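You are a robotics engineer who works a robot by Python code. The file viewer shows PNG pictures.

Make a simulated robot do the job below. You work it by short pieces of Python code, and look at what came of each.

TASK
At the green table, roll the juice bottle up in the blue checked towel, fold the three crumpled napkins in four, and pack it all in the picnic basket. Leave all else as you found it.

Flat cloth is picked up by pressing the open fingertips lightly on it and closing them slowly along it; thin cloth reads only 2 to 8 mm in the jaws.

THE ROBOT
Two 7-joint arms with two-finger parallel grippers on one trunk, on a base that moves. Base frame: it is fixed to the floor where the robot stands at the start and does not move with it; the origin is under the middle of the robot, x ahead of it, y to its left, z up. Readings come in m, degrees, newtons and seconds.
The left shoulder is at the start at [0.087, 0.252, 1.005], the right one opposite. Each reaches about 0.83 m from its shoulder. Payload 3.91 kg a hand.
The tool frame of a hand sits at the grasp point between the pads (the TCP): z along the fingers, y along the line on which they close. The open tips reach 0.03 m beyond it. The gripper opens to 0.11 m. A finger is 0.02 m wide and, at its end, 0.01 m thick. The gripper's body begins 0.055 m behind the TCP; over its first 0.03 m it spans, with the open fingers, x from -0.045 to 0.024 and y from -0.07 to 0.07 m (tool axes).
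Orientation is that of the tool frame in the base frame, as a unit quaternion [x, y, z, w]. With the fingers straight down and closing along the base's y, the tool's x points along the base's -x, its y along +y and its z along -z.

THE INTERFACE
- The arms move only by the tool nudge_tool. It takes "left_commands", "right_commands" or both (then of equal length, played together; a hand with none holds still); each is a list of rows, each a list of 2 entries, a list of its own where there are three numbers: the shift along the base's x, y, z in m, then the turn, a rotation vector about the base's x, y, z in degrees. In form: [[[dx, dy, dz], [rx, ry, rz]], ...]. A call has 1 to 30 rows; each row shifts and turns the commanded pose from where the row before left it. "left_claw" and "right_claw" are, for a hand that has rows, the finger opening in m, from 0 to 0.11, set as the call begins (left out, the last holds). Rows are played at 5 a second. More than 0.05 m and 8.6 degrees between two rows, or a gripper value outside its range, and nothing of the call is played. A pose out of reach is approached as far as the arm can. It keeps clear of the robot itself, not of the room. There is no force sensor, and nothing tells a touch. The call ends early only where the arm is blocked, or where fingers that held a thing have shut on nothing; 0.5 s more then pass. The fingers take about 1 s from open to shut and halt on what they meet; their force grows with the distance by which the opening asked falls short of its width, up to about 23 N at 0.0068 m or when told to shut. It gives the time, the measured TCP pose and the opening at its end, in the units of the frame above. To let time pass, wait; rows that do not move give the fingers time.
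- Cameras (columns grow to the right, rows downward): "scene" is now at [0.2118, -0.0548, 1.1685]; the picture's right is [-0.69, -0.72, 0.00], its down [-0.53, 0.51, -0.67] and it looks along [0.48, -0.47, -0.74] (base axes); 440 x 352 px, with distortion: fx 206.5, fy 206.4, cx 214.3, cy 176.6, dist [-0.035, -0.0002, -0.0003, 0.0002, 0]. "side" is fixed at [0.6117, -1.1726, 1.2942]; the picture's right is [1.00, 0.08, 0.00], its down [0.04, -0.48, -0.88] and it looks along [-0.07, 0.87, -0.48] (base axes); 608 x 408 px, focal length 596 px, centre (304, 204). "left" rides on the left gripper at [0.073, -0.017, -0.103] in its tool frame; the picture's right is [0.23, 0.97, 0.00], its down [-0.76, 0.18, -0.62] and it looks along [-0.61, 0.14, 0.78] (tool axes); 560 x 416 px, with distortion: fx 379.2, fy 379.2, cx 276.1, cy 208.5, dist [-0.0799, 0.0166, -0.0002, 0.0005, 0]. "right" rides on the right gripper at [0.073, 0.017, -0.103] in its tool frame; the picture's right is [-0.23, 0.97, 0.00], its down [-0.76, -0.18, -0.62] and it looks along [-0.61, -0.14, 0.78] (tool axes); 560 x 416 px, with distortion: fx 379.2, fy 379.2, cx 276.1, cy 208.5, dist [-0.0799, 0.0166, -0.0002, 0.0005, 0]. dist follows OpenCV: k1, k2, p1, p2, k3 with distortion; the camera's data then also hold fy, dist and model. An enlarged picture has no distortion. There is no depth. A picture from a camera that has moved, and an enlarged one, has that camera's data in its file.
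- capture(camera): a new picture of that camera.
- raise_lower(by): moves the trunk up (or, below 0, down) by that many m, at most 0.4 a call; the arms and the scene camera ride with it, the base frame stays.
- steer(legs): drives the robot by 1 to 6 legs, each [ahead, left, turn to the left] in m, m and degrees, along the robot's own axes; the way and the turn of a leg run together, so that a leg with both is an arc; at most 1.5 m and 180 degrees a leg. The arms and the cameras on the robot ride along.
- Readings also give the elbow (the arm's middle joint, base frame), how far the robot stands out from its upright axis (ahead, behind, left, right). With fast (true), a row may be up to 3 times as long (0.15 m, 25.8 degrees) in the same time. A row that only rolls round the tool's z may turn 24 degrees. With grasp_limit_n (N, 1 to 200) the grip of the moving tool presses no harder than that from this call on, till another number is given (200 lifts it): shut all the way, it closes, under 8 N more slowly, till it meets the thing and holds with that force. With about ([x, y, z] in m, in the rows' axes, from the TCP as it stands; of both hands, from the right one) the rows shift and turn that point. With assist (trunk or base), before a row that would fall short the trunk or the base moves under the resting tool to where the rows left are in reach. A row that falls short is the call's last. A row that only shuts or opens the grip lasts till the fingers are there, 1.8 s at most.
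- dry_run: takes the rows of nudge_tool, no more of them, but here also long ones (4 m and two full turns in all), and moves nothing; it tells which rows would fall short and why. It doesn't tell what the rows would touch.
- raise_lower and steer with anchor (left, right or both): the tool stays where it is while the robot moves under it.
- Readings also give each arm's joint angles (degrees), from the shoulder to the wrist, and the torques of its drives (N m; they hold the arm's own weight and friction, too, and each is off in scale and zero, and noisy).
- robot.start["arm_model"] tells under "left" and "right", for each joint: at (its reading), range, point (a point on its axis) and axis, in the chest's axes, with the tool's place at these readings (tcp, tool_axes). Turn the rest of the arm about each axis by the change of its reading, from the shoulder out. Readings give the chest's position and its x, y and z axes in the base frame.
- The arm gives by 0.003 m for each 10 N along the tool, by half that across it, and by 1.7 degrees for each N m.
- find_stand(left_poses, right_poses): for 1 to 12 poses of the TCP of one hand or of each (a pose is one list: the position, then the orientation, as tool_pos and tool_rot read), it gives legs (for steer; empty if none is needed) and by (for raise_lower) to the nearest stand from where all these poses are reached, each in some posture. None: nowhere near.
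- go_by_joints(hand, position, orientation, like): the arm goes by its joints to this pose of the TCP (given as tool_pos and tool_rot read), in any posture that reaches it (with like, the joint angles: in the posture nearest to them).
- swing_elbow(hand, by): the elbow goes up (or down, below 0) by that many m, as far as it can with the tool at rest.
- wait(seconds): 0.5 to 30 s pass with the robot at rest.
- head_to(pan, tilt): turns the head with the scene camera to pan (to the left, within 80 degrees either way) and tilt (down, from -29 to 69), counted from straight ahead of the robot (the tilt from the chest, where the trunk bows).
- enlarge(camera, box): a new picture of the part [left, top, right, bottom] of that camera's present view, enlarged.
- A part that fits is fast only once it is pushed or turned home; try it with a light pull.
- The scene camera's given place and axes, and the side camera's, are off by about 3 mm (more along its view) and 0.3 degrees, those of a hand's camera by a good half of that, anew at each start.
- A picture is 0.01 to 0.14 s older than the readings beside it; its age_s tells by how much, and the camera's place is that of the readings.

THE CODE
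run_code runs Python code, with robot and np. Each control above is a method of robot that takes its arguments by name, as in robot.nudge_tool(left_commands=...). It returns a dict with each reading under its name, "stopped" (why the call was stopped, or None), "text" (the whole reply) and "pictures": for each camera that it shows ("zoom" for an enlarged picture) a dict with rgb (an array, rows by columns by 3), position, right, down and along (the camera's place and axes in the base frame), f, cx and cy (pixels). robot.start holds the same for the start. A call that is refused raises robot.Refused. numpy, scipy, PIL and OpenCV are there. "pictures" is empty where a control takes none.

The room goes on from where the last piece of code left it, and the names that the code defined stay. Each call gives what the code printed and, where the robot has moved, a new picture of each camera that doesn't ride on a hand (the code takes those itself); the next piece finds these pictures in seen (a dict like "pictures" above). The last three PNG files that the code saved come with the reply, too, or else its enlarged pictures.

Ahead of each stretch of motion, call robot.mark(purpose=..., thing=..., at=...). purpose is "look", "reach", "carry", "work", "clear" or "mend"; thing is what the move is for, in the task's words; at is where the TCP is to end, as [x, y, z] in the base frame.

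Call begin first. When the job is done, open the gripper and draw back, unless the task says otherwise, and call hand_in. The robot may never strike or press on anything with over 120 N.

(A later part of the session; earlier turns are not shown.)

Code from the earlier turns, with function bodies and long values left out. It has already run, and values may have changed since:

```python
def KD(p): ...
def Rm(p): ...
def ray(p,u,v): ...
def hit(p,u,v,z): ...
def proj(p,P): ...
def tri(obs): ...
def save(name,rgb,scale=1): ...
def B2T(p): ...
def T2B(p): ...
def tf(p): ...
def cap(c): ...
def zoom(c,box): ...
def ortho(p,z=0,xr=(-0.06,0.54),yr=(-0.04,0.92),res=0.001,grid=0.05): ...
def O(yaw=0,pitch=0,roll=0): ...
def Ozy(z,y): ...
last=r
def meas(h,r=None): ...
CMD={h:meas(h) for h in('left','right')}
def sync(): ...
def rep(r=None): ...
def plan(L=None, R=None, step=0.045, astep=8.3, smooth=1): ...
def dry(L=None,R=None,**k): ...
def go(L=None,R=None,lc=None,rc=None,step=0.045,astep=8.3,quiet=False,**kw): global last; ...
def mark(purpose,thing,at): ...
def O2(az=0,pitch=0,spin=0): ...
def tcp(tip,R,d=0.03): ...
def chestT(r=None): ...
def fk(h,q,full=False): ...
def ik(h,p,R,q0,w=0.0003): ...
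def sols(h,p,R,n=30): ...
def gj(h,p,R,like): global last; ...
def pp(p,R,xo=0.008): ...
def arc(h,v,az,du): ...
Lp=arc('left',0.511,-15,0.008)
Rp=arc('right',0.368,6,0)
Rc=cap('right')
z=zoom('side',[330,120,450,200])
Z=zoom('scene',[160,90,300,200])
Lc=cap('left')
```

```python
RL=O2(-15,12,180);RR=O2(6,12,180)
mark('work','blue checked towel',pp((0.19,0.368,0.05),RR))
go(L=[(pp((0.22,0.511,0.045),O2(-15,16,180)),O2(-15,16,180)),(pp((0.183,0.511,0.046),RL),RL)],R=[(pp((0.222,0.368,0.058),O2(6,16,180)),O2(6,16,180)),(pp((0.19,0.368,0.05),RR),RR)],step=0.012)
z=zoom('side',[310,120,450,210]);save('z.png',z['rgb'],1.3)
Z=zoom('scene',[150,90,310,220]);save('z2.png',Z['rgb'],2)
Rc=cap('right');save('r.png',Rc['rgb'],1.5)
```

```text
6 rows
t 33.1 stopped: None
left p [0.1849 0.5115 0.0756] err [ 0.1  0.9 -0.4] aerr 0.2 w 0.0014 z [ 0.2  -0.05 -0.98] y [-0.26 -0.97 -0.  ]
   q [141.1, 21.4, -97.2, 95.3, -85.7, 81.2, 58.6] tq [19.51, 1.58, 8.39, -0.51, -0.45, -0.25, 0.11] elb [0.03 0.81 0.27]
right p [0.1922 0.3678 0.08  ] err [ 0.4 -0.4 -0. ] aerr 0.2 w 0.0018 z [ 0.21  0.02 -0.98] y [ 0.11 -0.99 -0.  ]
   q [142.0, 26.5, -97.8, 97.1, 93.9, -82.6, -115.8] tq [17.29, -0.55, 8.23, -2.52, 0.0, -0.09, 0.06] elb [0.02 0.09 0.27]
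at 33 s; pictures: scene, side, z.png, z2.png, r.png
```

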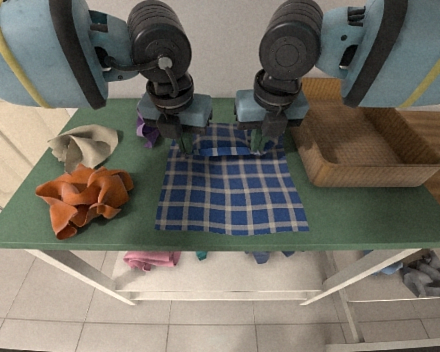

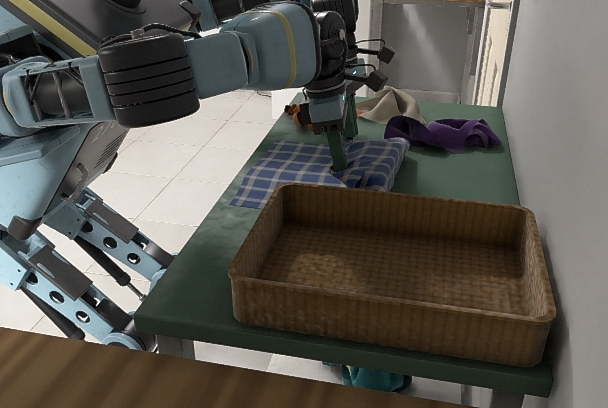

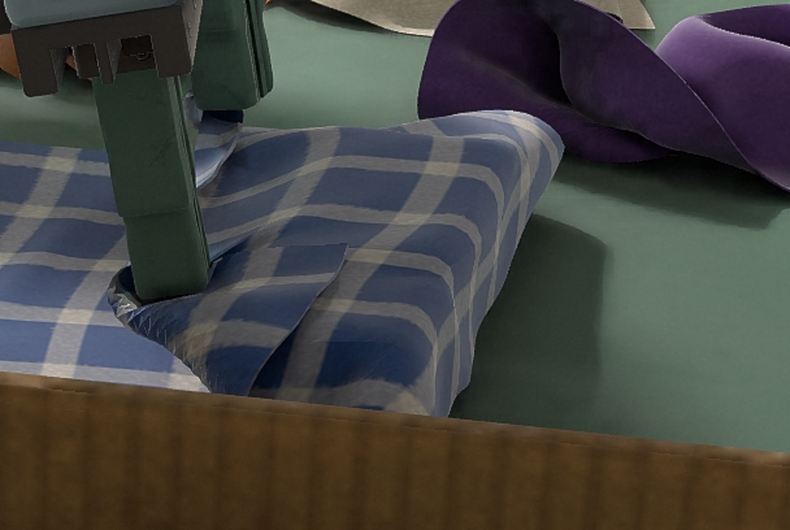

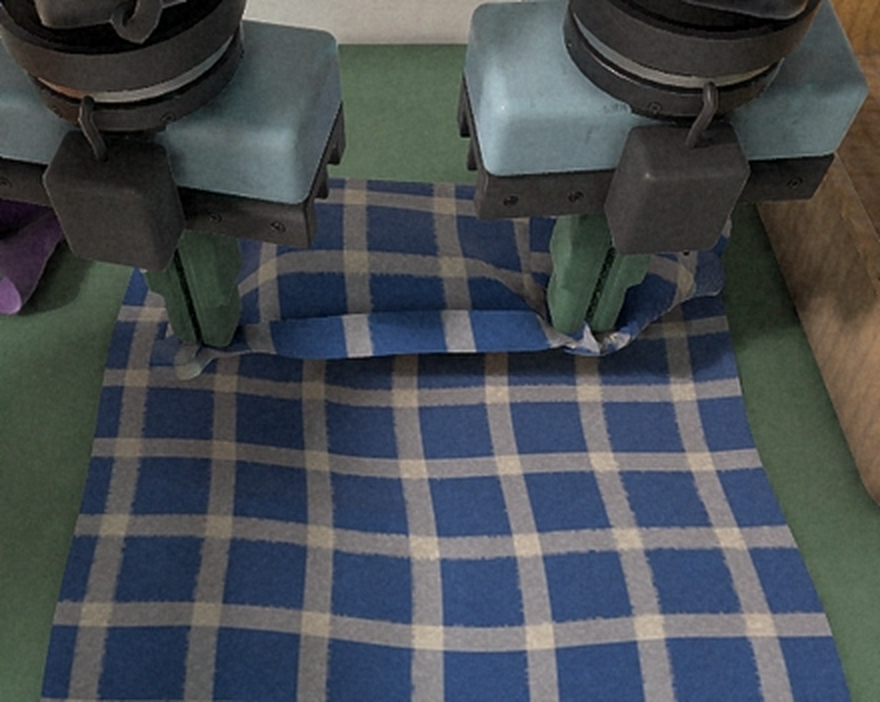

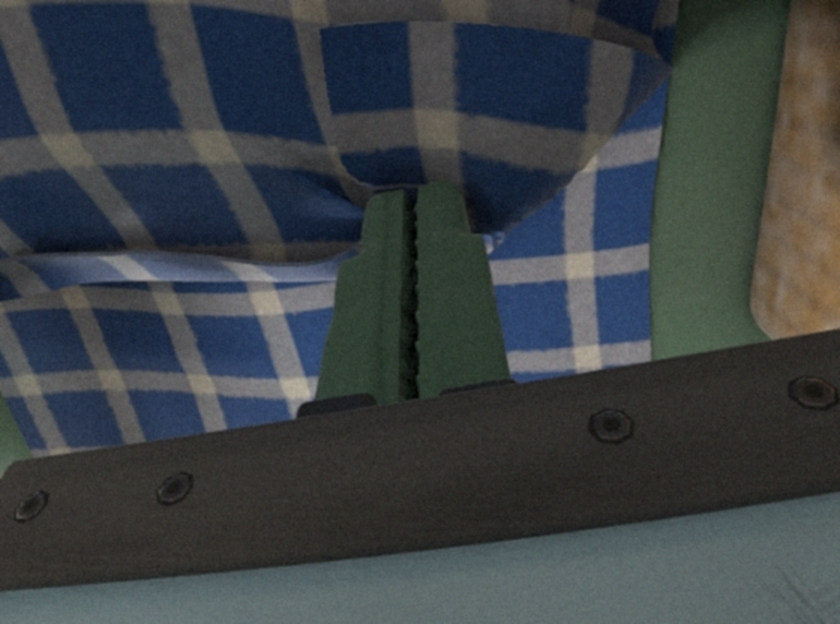

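```python
for u,v in[(440,335),(478,240),(503,185),(525,150)]: print(hit(z,u/1.3,v/1.3,0.050))
for u,v in[(345,181),(470,186)]: print(hit(Z,u/2,v/2,0.052))
```

```text
[0.2771 0.3517 0.05  ]
[0.2822 0.4198 0.05  ]
[0.2863 0.4633 0.05  ]
[0.291 0.493 0.05 ]
[0.2748 0.4643 0.052 ]
[0.2711 0.409  0.052 ]
at 33 s; pictures: none, as the robot has not moved
```

```python
mark('work','blue checked towel',pp((0.2,0.368,0.027),RR))
go(L=[(pp((0.192,0.511,0.028),RL),None),(pp((0.207,0.511,0.013),RL),None)],R=[(pp((0.193,0.368,0.038),RR),None),(pp((0.200,0.368,0.026),RR),None)],step=0.012,quiet=True)
rep()
mark('clear','blue checked towel',(0.2,0.38,0.12))
go(L=[None,None,(pp((0.195,0.511,0.03),RL),None),(pp((0.18,0.53,0.09),RL),None)],R=[None,None,(pp((0.188,0.368,0.035),RR),None),(pp((0.18,0.375,0.09),RR),None)],lc=0.025,rc=0.025,step=0.025,quiet=True)
mark('reach','juice bottle',(0.25,0.42,0.12))
go(L=[((0.16,0.62,0.19),O2(-10,15,180)),((0.14,0.70,0.22),O2(0,20,180))],R=[((0.22,0.40,0.135),O2(3,6,135)),((0.25,0.42,0.125),O2(0,0,94))],rc=0.09)
z=zoom('side',[310,120,450,210]);save('z.png',z['rgb'],1.3)
Z=zoom('scene',[150,90,310,220]);save('z2.png',Z['rgb'],2)
Rc=cap('right');save('r.png',Rc['rgb'],1.5)
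```

```text
t 34.4 stopped: None
left p [0.2079 0.5112 0.0433] err [-0.8  0.7  0.3] aerr 0.2 w 0.0014 z [ 0.2  -0.05 -0.98] y [-0.26 -0.97 -0.  ]
   q [137.4, 19.9, -98.8, 90.5, -88.5, 78.6, 55.6] tq [19.65, 1.72, 8.01, 0.23, -0.51, -0.38, 0.17] elb [0.04 0.8  0.25]
right p [0.2009 0.369  0.0601] err [-0.9  0.8  4.1] aerr 0.3 w 0.0018 z [ 0.21  0.03 -0.98] y [ 0.11 -0.99 -0.  ]
   q [139.6, 25.9, -98.5, 95.8, 91.6, -80.8, -116.4] tq [13.72, 0.49, 5.89, -2.47, -0.19, 0.03, 0.06] elb [0.02 0.09 0.26]
12 rows
t 44.0 stopped: None
left p [0.1398 0.7004 0.2198] err [-0.2  0.4 -0.2] aerr 0.3 w 0.0253 z [ 0.34 -0.   -0.94] y [-0. -1.  0.]
   q [154.5, 50.6, -87.8, 110.1, -81.2, 96.6, 60.1] tq [13.92, -2.04, 7.43, -1.71, -0.69, -0.19, 0.17] elb [-0.08  0.95  0.3 ]
right p [0.25   0.4196 0.1246] err [-0.  -0.4 -0.4] aerr 0.2 w 0.0904 z [ 0.  0. -1.] y [-1.   -0.07 -0.  ]
   q [144.1, 6.7, -99.8, 59.0, 109.6, -93.2, -42.7] tq [20.1, 1.81, 6.56, -3.0, -0.04, 0.04, 0.0] elb [0.04 0.2  0.29]
at 44 s; pictures: scene, side, z.png, z2.png, r.png
```

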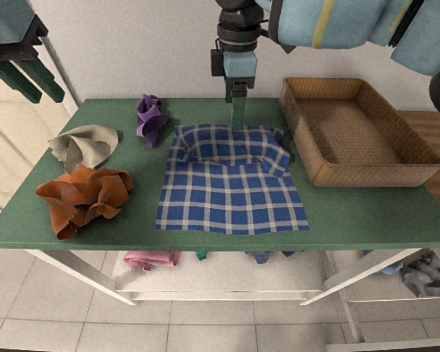

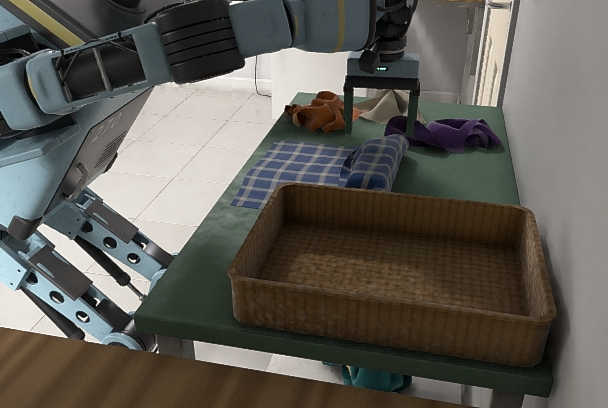

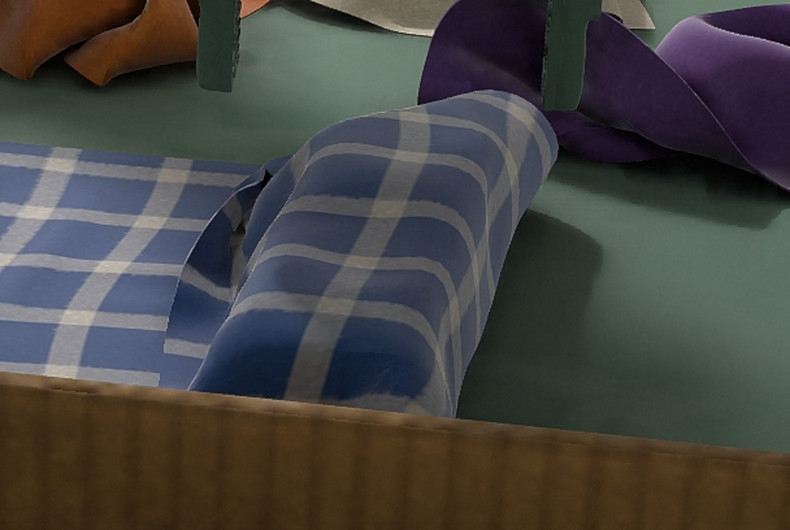

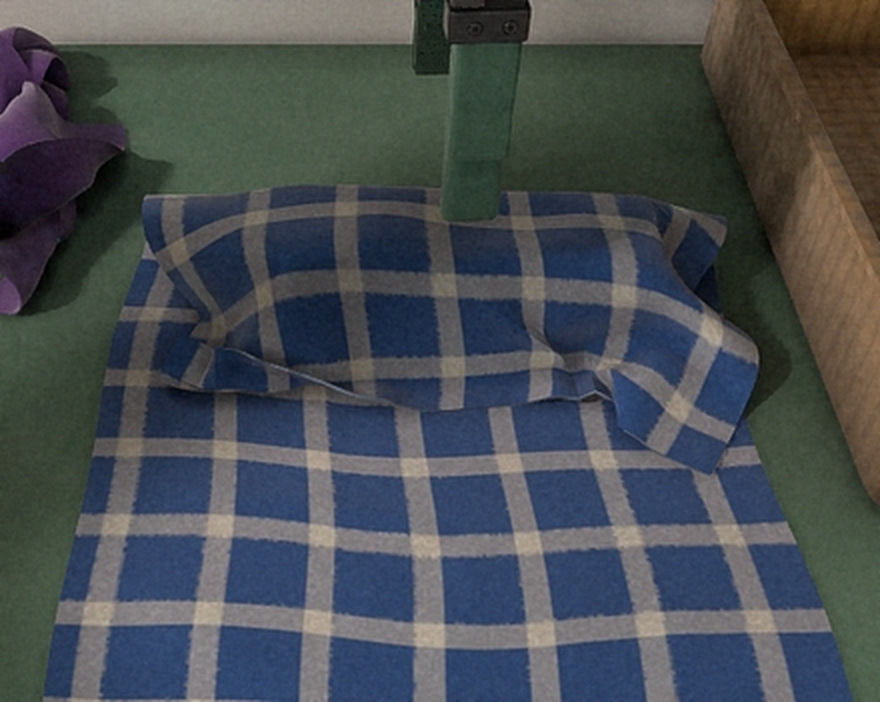

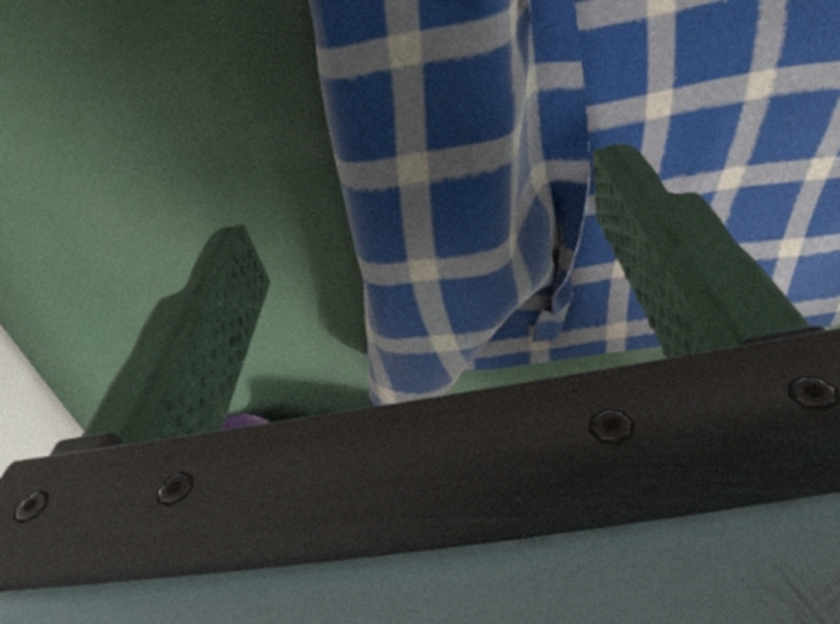

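```python
kw=dict(xr=(0.12,0.36),yr=(0.24,0.62),res=0.0005,grid=0.02)
save('o.png',np.vstack([ortho(Rc,z=0.052,**kw),ortho(Z,z=0.052,**kw)]))
def chain(h,poses):
    q=np.array(last[h+'_joint angles'])
    for p,R in poses:
        q,e,a=ik(h,np.array(p),R,q); P,M,pts=fk(h,q,True)
        print(np.round(q).astype(int),'e%.3f'%e,'elb',np.round(pts[3],2),'wr',np.round(pts[5],2))
chain('right',[(tcp((0.25,0.42,0.035),O2(0,pi,90)),O2(0,pi,90)) for pi in(0,20,40,65)])
```

```text
[ 140    8 -102   63  107  -87  -37] e0.000 elb [0.04 0.19 0.26] wr [0.25 0.42 0.26]
[ 143   15 -105   87   89  -75  -18] e0.000 elb [0.03 0.15 0.28] wr [0.17 0.42 0.24]
[ 143   18 -108  103   63  -72    3] e0.000 elb [0.03 0.13 0.28] wr [0.11 0.42 0.2 ]
[ 139   17 -115  114   29  -83   23] e0.000 elb [0.04 0.14 0.25] wr [0.05 0.42 0.13]
at 44 s; pictures: o.png
```

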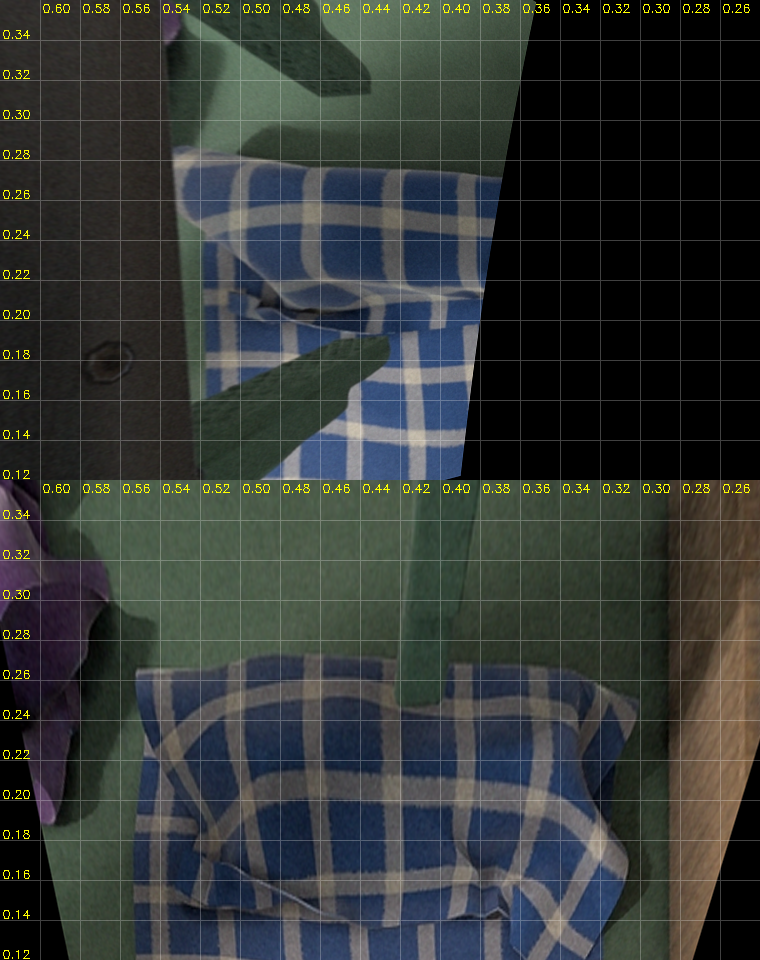

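```python
def grip_bundle(u,v,az,h=0.029):
    R=O2(az,0,90)
    mark('reach','juice bottle',tcp((u,v,h),R))
    go(R=[(tcp((u,v,h+0.04),R),R),(tcp((u,v,h),R),R)],step=[0.03,0.02],quiet=True)
    go(R=[None],rc=0.0,grasp_limit_n=14)
def turn_bundle(u,v,az,du=0,az1=0,h1=0.043,pm=66):
    W=[]
    for s,hh in((0.125,0.036),(0.25,0.041),(0.5,h1+0.001),(0.75,h1+0.001),(1,h1)):
        R=O2(az+(az1-az)*s,pm*s,90); W.append((tcp((u+du*s,v,hh),R),R))
    mark('work','blue checked towel',W[-1][0])
    go(R=W,step=0.02)
grip_bundle(0.246,0.42,-4)
turn_bundle(0.246,0.42,-4,du=0.01,pm=66)
z=zoom('side',[290,110,450,220]);save('z.png',z['rgb'],1.3)
Z=zoom('scene',[150,90,310,220]);save('z2.png',Z['rgb'],2)
Rc=cap('right');save('r.png',Rc['rgb'],1.5)
```

```text
1 rows
t 46.6 stopped: None
left p [0.1399 0.7005 0.2195] err [-0.1  0.5 -0.5] aerr 0.3 w 0.0253 z [ 0.34 -0.   -0.94] y [-0. -1.  0.]
   q [154.6, 50.6, -87.8, 110.1, -81.2, 96.7, 60.1] tq [14.38, -2.21, 7.43, -2.14, -0.53, -0.43, 0.06] elb [-0.08  0.95  0.3 ]
right p [0.2462 0.4196 0.0584] err [ 0.2 -0.4 -0.6] aerr 0.1 w 0.0524 z [ 0.  0. -1.] y [-1.    0.07  0.  ]
   q [139.8, 8.5, -103.5, 64.9, 107.6, -86.0, -31.7] tq [20.04, 0.74, 7.08, -2.83, 0.08, -0.1, 0.05] elb [0.04 0.19 0.26]
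8 rows
t 48.6 stopped: None
left p [0.1403 0.7002 0.2197] err [ 0.3  0.2 -0.3] aerr 0.3 w 0.0253 z [ 0.34 -0.   -0.94] y [-0. -1.  0.]
   q [154.5, 50.6, -87.9, 110.1, -81.2, 96.6, 60.1] tq [13.21, -1.33, 7.09, -1.66, -0.61, -0.4, 0.16] elb [-0.08  0.95  0.3 ]
right p [0.2276 0.4195 0.0551] err [-1.  -0.5 -0.1] aerr 0.4 w 0.0524 z [ 0.91  0.01 -0.41] y [-0.41  0.   -0.91]
   q [146.6, 13.6, -121.9, 113.8, 31.5, -78.4, 30.0] tq [18.46, 0.8, 8.16, -3.63, -1.3, -0.89, -0.02] elb [0.03 0.15 0.29]
at 49 s; pictures: scene, side, z.png, z2.png, r.png
```

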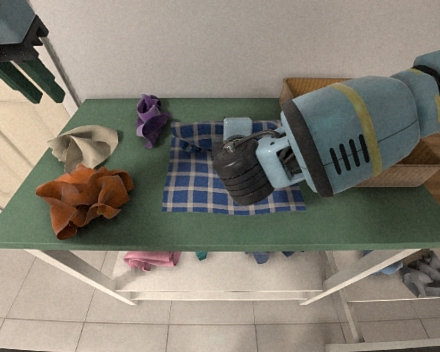

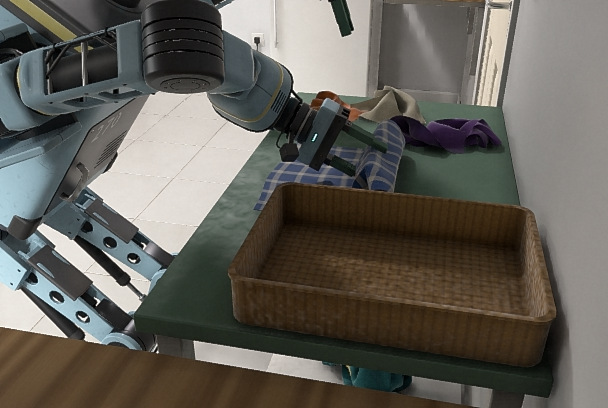

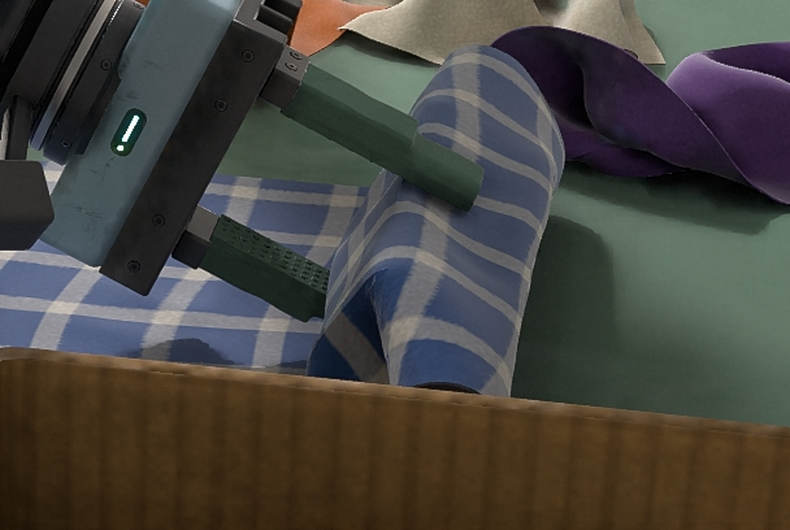

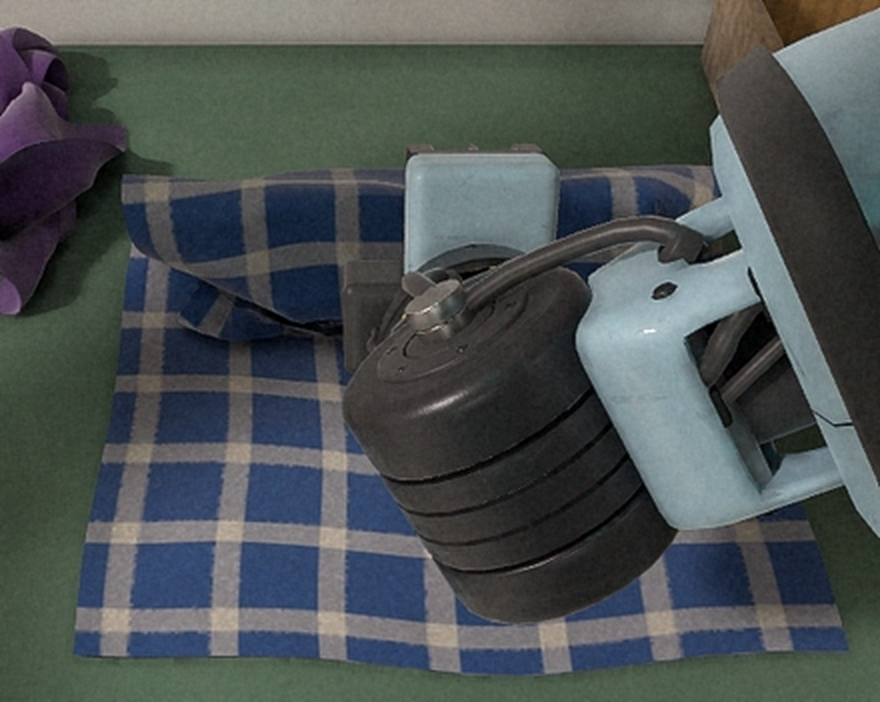

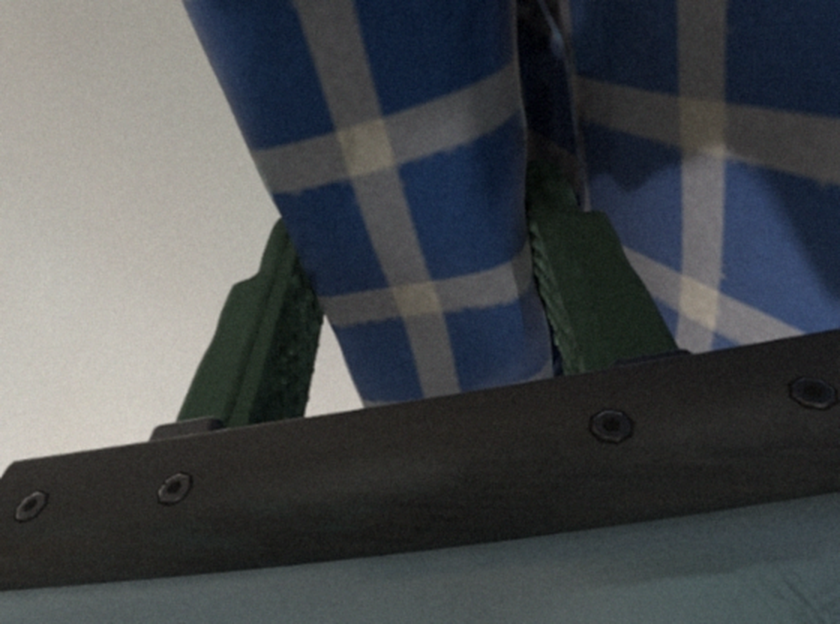

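```python
def let_bundle(un,vn=0.42,w=0.066,up=True):
    p,R=CMD['right']; zt=R.as_matrix()[:,2]; tip=p+0.03*zt
    mark('clear','blue checked towel',p-0.045*zt)
    go(R=[(p+[0,0,0.001],None),(p+[0,0,0.002]-0.003*zt,None),(p+[0,0,0.002]-0.02*zt,None),(p+[0,0,0.003]-0.045*zt,None)],rc=w,step=0.012,quiet=True)
    if up:
        mark('reach','juice bottle',tcp((un,vn,0.08),O2(0,0,90)))
        go(R=[(tcp((un-0.03,vn,0.085),O2(0,41,90)),O2(0,41,90)),(tcp((un-0.008,vn,0.088),O2(0,16.5,90)),O2(0,16.5,90)),(tcp((un,vn,0.082),O2(0,0,90)),O2(0,0,90))],rc=0.095)
def views():
    global z,Z,Rc
    z=zoom('side',[270,110,470,230]);save('z.png',z['rgb'],1.3)
    Z=zoom('scene',[150,90,310,220]);Rc=cap('right')
    kw=dict(xr=(0.10,0.40),yr=(0.24,0.62),res=0.0006,grid=0.02)
    save('z2.png',Z['rgb'],2);save('o.png',ortho(Rc,z=0.054,**kw))
let_bundle(0.24);views()
```

```text
9 rows
t 53.0 stopped: None
left p [0.1396 0.7005 0.2199] err [-0.4  0.5 -0.1] aerr 0.2 w 0.0253 z [ 0.34 -0.   -0.94] y [-0. -1.  0.]
   q [154.6, 50.6, -87.8, 110.1, -81.2, 96.7, 60.1] tq [14.61, -2.67, 6.95, -1.49, -0.5, -0.43, 0.06] elb [-0.08  0.95  0.3 ]
right p [0.2395 0.4197 0.1123] err [-0.5 -0.3  0.3] aerr 0.4 w 0.0955 z [-0.  0. -1.] y [-1. -0.  0.]
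   q [142.4, 8.6, -98.0, 63.6, 107.8, -92.8, -35.9] tq [19.35, 1.48, 7.38, -2.88, -0.05, -0.1, 0.13] elb [0.04 0.19 0.28]
at 53 s; pictures: scene, side, z.png, z2.png, o.png
```

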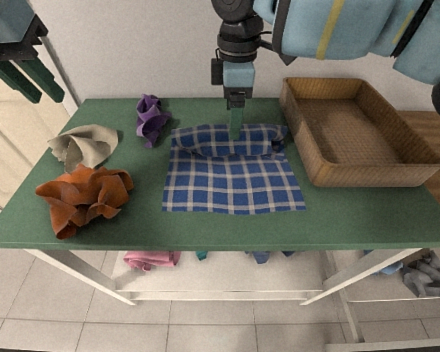

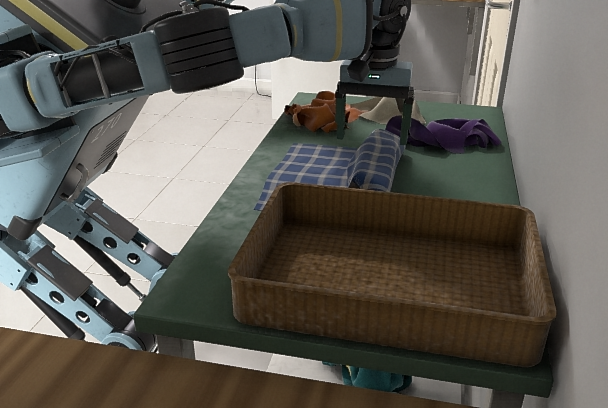

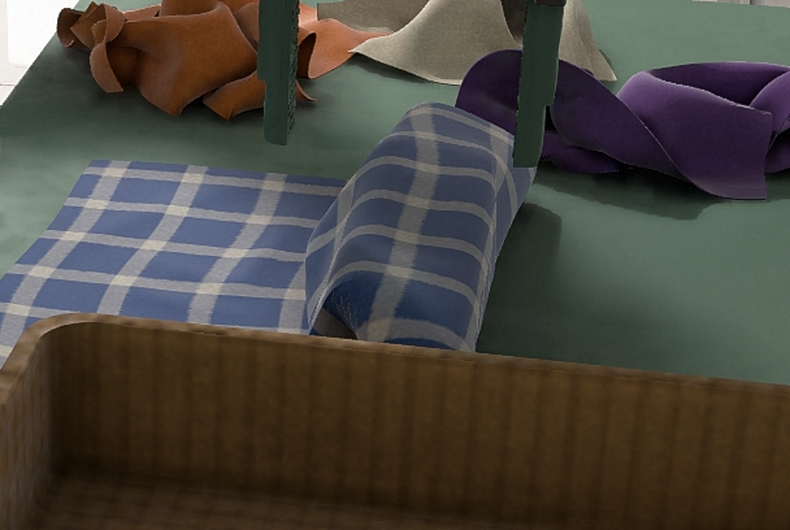

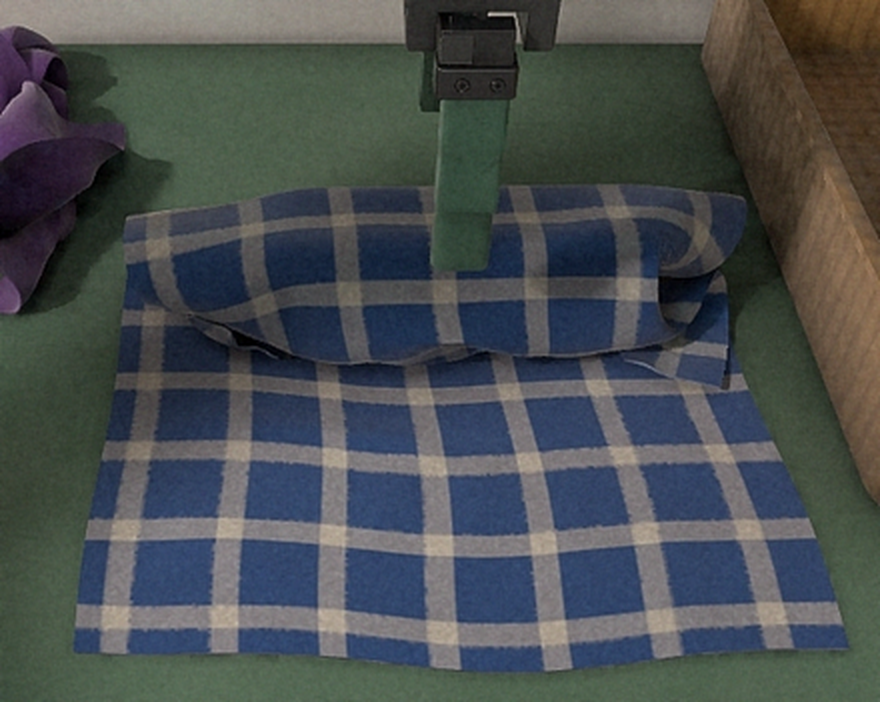

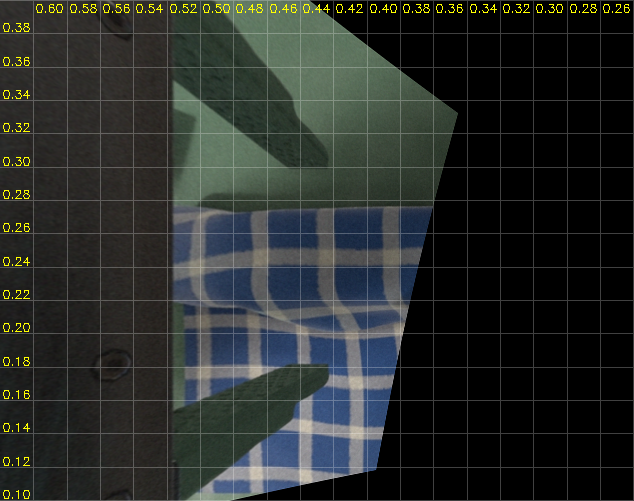

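```python
grip_bundle(0.246,0.42,0,h=0.031)
turn_bundle(0.246,0.42,0,du=0.035,h1=0.045,pm=66)
let_bundle(0.272);views()
```

```text
1 rows
t 56.2 stopped: None
left p [0.14   0.7005 0.22  ] err [-0.   0.5  0. ] aerr 0.3 w 0.0253 z [ 0.34 -0.   -0.94] y [-0. -1.  0.]
   q [154.6, 50.6, -87.8, 110.0, -81.2, 96.7, 60.1] tq [13.41, -2.04, 8.1, -1.71, -0.44, -0.41, 0.2] elb [-0.08  0.95  0.3 ]
right p [0.2459 0.4196 0.0611] err [-0.1 -0.4  0.1] aerr 0.4 w 0.0527 z [-0.  0. -1.] y [-1. -0.  0.]
   q [137.5, 9.0, -98.9, 64.7, 104.1, -88.9, -35.6] tq [18.96, 0.41, 6.78, -2.77, 0.07, -0.12, 0.06] elb [0.05 0.19 0.25]
8 rows
t 58.2 stopped: None
left p [0.1402 0.7005 0.2198] err [ 0.2  0.5 -0.2] aerr 0.3 w 0.0253 z [ 0.34 -0.   -0.94] y [-0. -1.  0.]
   q [154.5, 50.6, -87.9, 110.1, -81.2, 96.6, 60.1] tq [14.75, -2.43, 7.38, -2.25, -0.52, -0.46, 0.17] elb [-0.08  0.95  0.3 ]
right p [0.2535 0.4195 0.0569] err [-0.  -0.5 -0.3] aerr 0.3 w 0.0524 z [ 0.91 -0.   -0.41] y [-0.41  0.   -0.91]
   q [142.7, 15.3, -118.1, 108.6, 30.3, -76.9, 23.9] tq [19.38, 0.98, 9.0, -3.54, -1.35, -0.72, 0.0] elb [0.04 0.15 0.27]
9 rows
t 62.4 stopped: None
left p [0.1404 0.701  0.2197] err [ 0.4  1.  -0.3] aerr 0.3 w 0.0253 z [ 0.34 -0.   -0.94] y [-0. -1.  0.]
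   q [154.6, 50.6, -87.8, 110.0, -81.2, 96.7, 60.1] tq [14.05, -2.17, 7.35, -2.25, -0.49, -0.47, 0.05] elb [-0.08  0.95  0.3 ]
right p [0.2711 0.4208 0.1112] err [-0.9  0.8 -0.8] aerr 0.5 w 0.0955 z [-0.  0. -1.] y [-1.   -0.01  0.  ]
   q [140.4, 3.7, -97.1, 50.9, 105.7, -94.7, -43.4] tq [20.87, 2.05, 6.13, -2.31, -0.04, -0.06, 0.13] elb [0.04 0.22 0.27]
at 62 s; pictures: scene, side, z.png, z2.png, o.png
```

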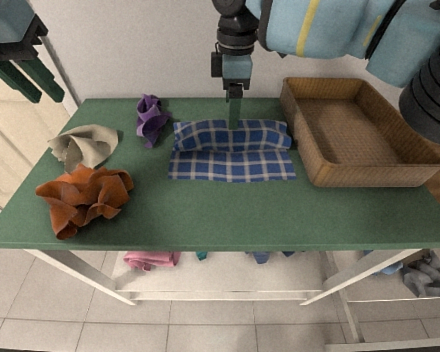

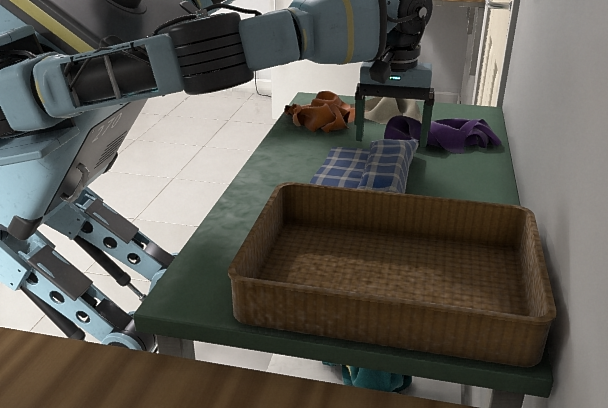

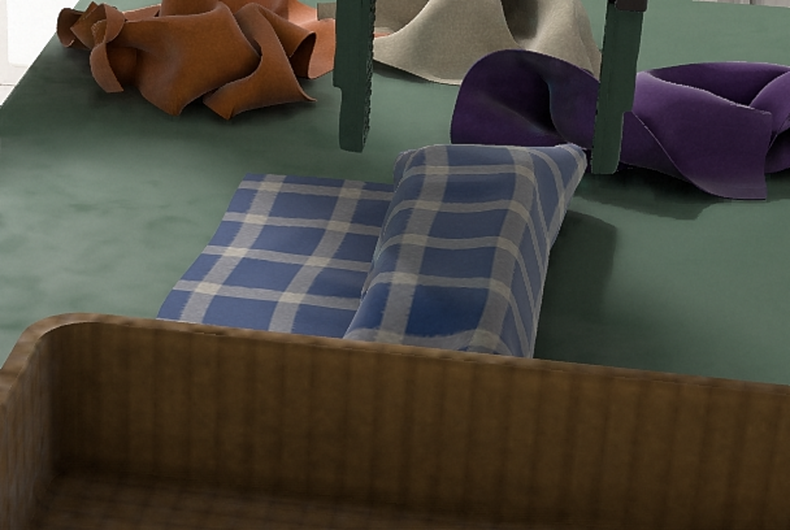

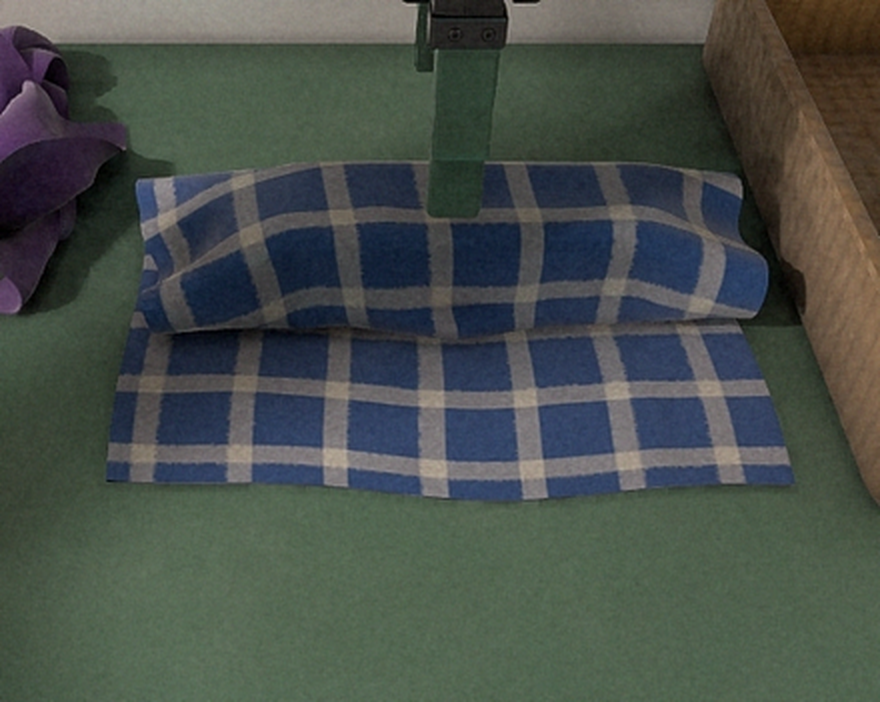

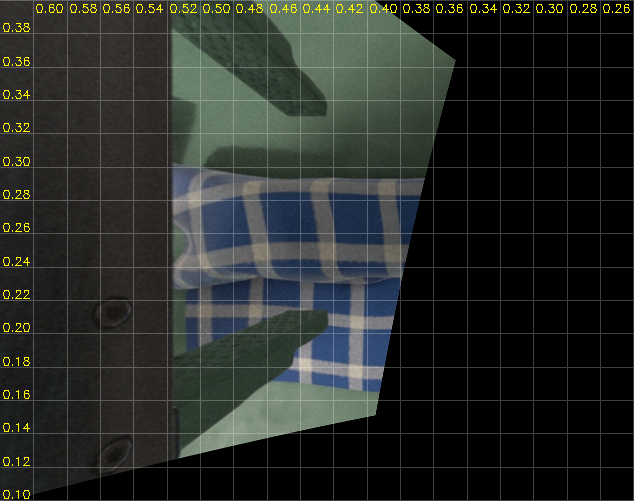

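```python
grip_bundle(0.264,0.422,0,h=0.032)
turn_bundle(0.264,0.422,0,du=0.04,h1=0.046,pm=66)
let_bundle(0.288);views()
```

```text
1 rows
t 65.5 stopped: None
left p [0.14   0.7006 0.2199] err [ 0.   0.6 -0.1] aerr 0.3 w 0.0253 z [ 0.34 -0.   -0.94] y [-0. -1.  0.]
   q [154.6, 50.6, -87.8, 110.0, -81.2, 96.7, 60.1] tq [14.26, -1.54, 7.39, -1.61, -0.47, -0.31, 0.13] elb [-0.08  0.95  0.3 ]
right p [0.2641 0.4214 0.0618] err [ 0.1 -0.6 -0.2] aerr 0.2 w 0.0527 z [ 0.  0. -1.] y [-1. -0. -0.]
   q [137.1, 6.1, -99.4, 57.6, 104.2, -89.3, -39.5] tq [20.65, 0.78, 6.72, -2.16, 0.23, -0.19, 0.03] elb [0.05 0.2  0.25]
8 rows
t 67.6 stopped: None
left p [0.1403 0.7006 0.2198] err [ 0.3  0.6 -0.2] aerr 0.3 w 0.0253 z [ 0.34 -0.   -0.94] y [-0. -1.  0.]
   q [154.7, 50.6, -87.8, 110.0, -81.1, 96.8, 60.0] tq [14.03, -3.1, 7.43, -1.71, -0.53, -0.27, 0.09] elb [-0.08  0.95  0.3 ]
right p [0.2767 0.4217 0.0576] err [ 0.1 -0.3 -0.6] aerr 0.5 w 0.0524 z [ 0.91  0.01 -0.41] y [-0.41  0.   -0.91]
   q [143.2, 14.4, -119.0, 103.9, 31.1, -72.3, 22.6] tq [20.27, 1.55, 9.09, -3.69, -1.34, -0.67, -0.02] elb [0.04 0.15 0.27]
9 rows
t 71.6 stopped: None
left p [0.1399 0.7007 0.22  ] err [-0.1  0.7  0. ] aerr 0.3 w 0.0253 z [ 0.34 -0.   -0.94] y [-0. -1.  0.]
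   q [154.4, 50.6, -87.9, 110.1, -81.3, 96.6, 60.1] tq [14.32, -1.67, 7.51, -1.93, -0.49, -0.41, 0.06] elb [-0.08  0.95  0.3 ]
right p [0.2873 0.421  0.112 ] err [-0.7  1.   0. ] aerr 0.3 w 0.0945 z [-0.  0. -1.] y [-1. -0.  0.]
   q [140.0, -0.2, -98.6, 41.8, 106.4, -95.3, -48.5] tq [21.26, 1.47, 5.42, -2.59, -0.06, 0.02, 0.05] elb [0.04 0.24 0.27]
at 72 s; pictures: scene, side, z.png, z2.png, o.png
```

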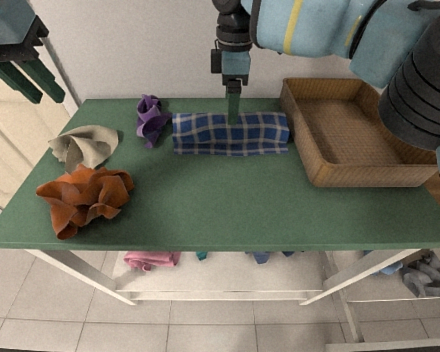

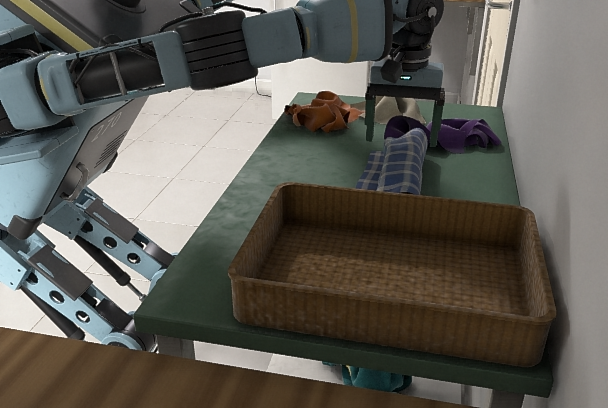

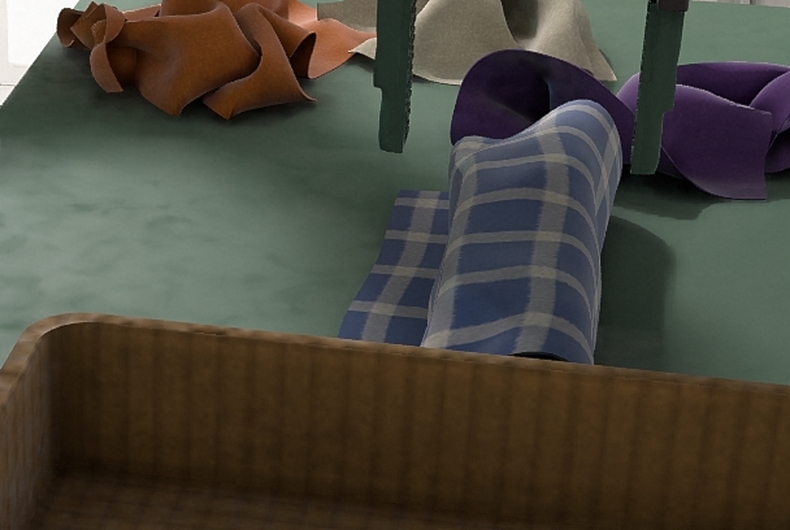

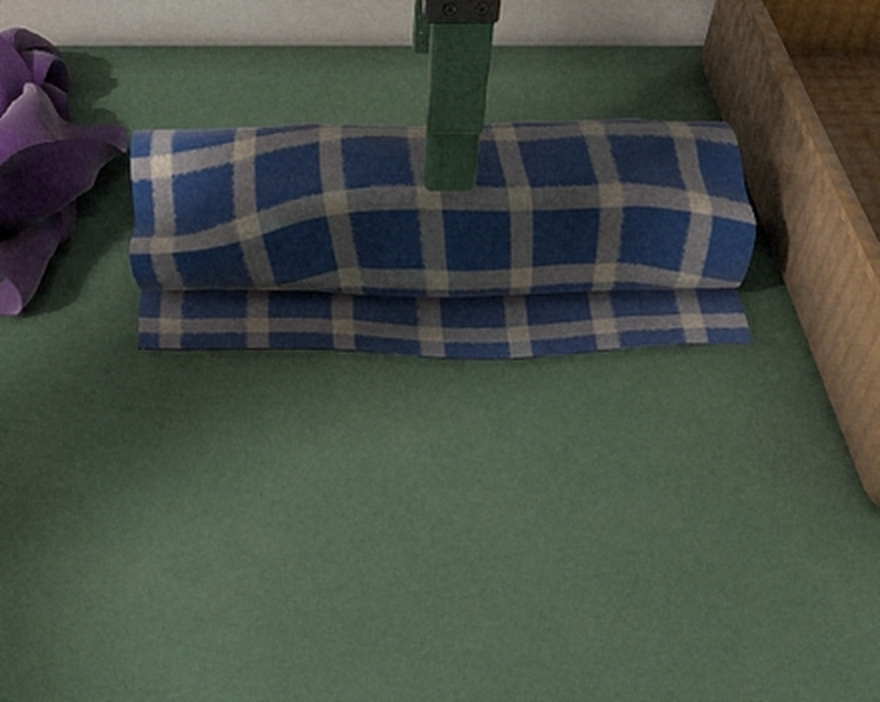

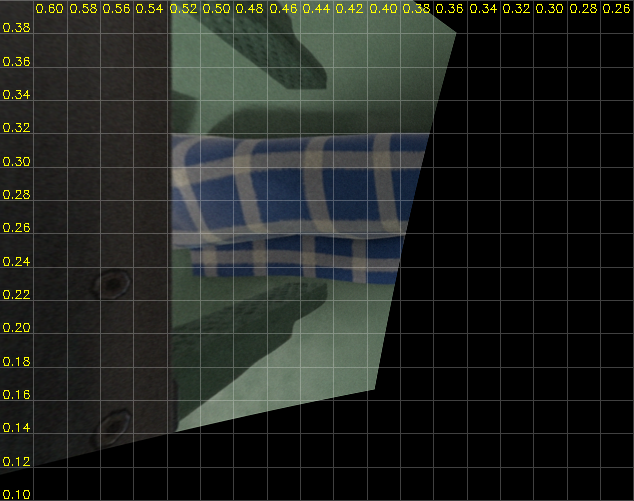

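```python
grip_bundle(0.289,0.422,0,h=0.032)
turn_bundle(0.289,0.422,0,du=0.115,h1=0.046,pm=66)
let_bundle(0,up=False)
mark('clear','blue checked towel',(0.17,0.34,0.17))
go(R=[((0.28,0.41,0.11),O2(0,58,100)),((0.17,0.34,0.18),O2(10,35,140))],rc=0.05)
z=zoom('side',[300,90,520,230]);save('z.png',z['rgb'],1.3)
Z=zoom('scene',[150,70,310,200]);save('z2.png',Z['rgb'],2)
Lc=cap('left');save('l.png',Lc['rgb'],1.7)
```

```text
1 rows
t 74.7 stopped: None
left p [0.14   0.7006 0.22  ] err [0.  0.6 0. ] aerr 0.3 w 0.0253 z [ 0.34 -0.   -0.94] y [-0. -1.  0.]
   q [154.7, 50.6, -87.8, 110.0, -81.1, 96.7, 60.0] tq [14.2, -2.09, 6.91, -1.86, -0.48, -0.37, 0.08] elb [-0.08  0.95  0.3 ]
right p [0.2892 0.4225 0.0622] err [0.2 0.5 0.2] aerr 0.2 w 0.0534 z [ 0. -0. -1.] y [-1. -0. -0.]
   q [136.8, 1.0, -101.5, 45.7, 105.7, -89.9, -46.4] tq [20.54, 0.77, 5.96, -2.92, 0.1, -0.22, -0.02] elb [0.05 0.23 0.24]
8 rows
t 76.7 stopped: None
left p [0.1402 0.7005 0.2199] err [ 0.2  0.5 -0.1] aerr 0.3 w 0.0253 z [ 0.34 -0.   -0.94] y [-0. -1.  0.]
   q [154.6, 50.6, -87.9, 110.0, -81.2, 96.6, 60.0] tq [14.07, -1.94, 7.06, -2.04, -0.54, -0.27, 0.1] elb [-0.08  0.95  0.3 ]
right p [0.3767 0.422  0.058 ] err [ 0.1 -0.  -0.2] aerr 0.3 w 0.0529 z [ 0.91 -0.   -0.41] y [-0.41  0.   -0.91]
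   q [138.5, 9.2, -118.8, 78.9, 34.2, -56.9, 12.3] tq [23.04, 0.91, 8.2, -4.22, -1.24, -0.57, -0.02] elb [0.05 0.18 0.25]
9 rows
t 80.8 stopped: None
left p [0.14   0.7007 0.2199] err [ 0.   0.7 -0.1] aerr 0.3 w 0.0253 z [ 0.34 -0.   -0.94] y [-0. -1.  0.]
   q [154.6, 50.6, -87.9, 110.0, -81.2, 96.6, 60.0] tq [15.28, -2.1, 7.24, -1.68, -0.61, -0.34, 0.16] elb [-0.08  0.95  0.3 ]
right p [0.1698 0.3402 0.1799] err [-0.2  0.2 -0.1] aerr 0.2 w 0.0499 z [ 0.56  0.1  -0.82] y [-0.38 -0.85 -0.37]
   q [151.8, 37.9, -93.2, 115.6, 81.8, -79.7, -70.1] tq [14.98, -1.65, 7.55, -4.08, -0.49, 0.2, 0.09] elb [-0.03  0.03  0.31]
at 81 s; pictures: scene, side, z.png, z2.png, l.png
```

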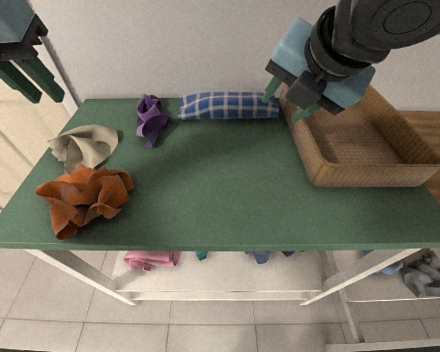

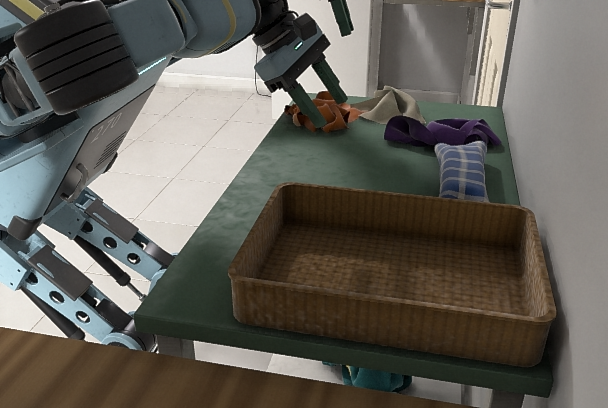

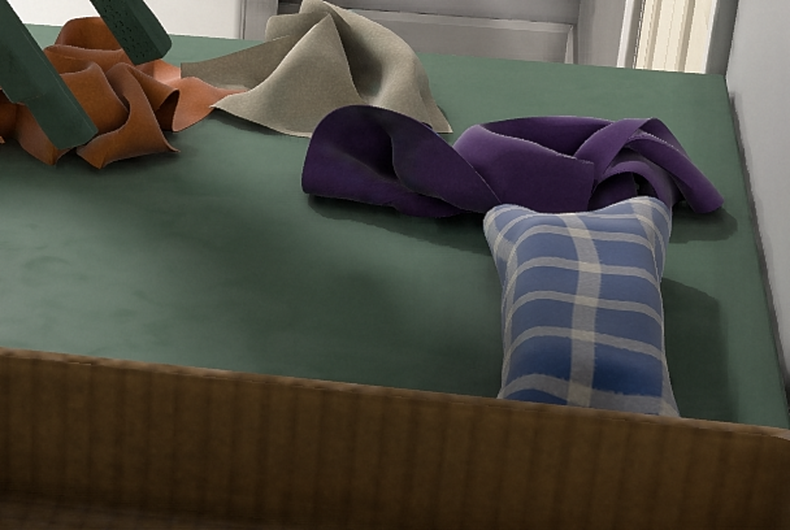

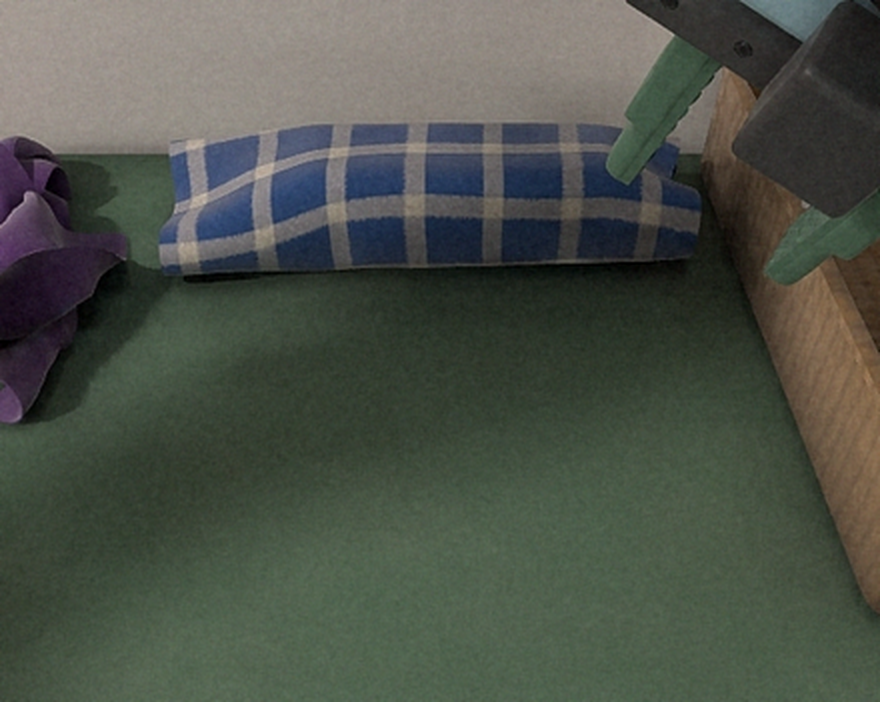

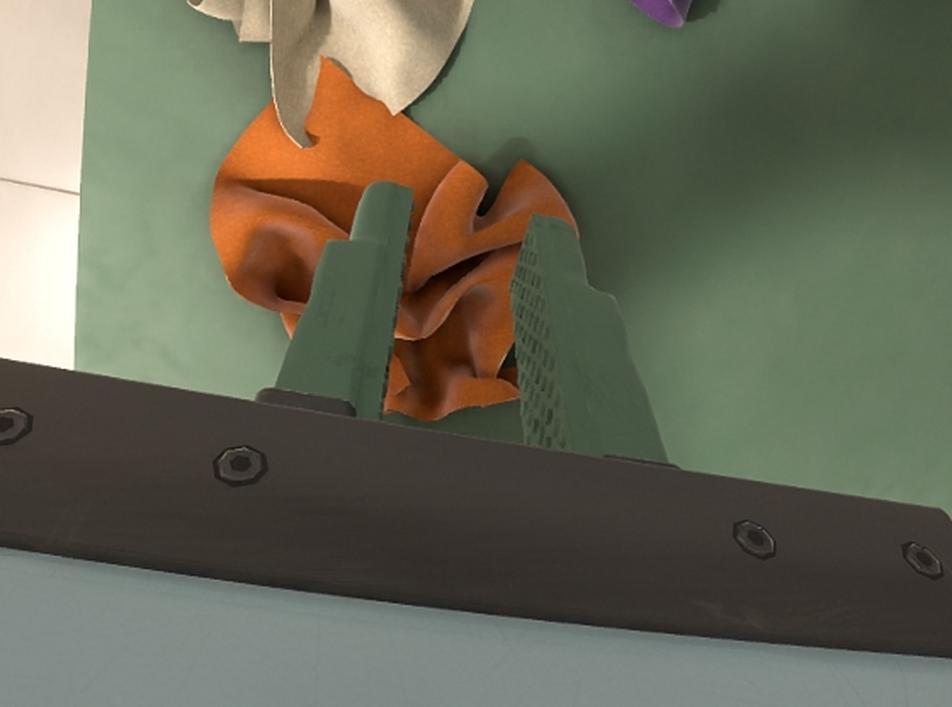

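```python
Zo=zoom('scene',[28,150,143,245]);save('a.png',Zo['rgb'],2.2)
Zb=zoom('scene',[40,105,135,181]);save('b.png',Zb['rgb'],2.2)
Zp=zoom('scene',[112,88,192,152]);save('c.png',Zp['rgb'],2.2)
```

```text
at 81 s; pictures: a.png, b.png, c.png
```

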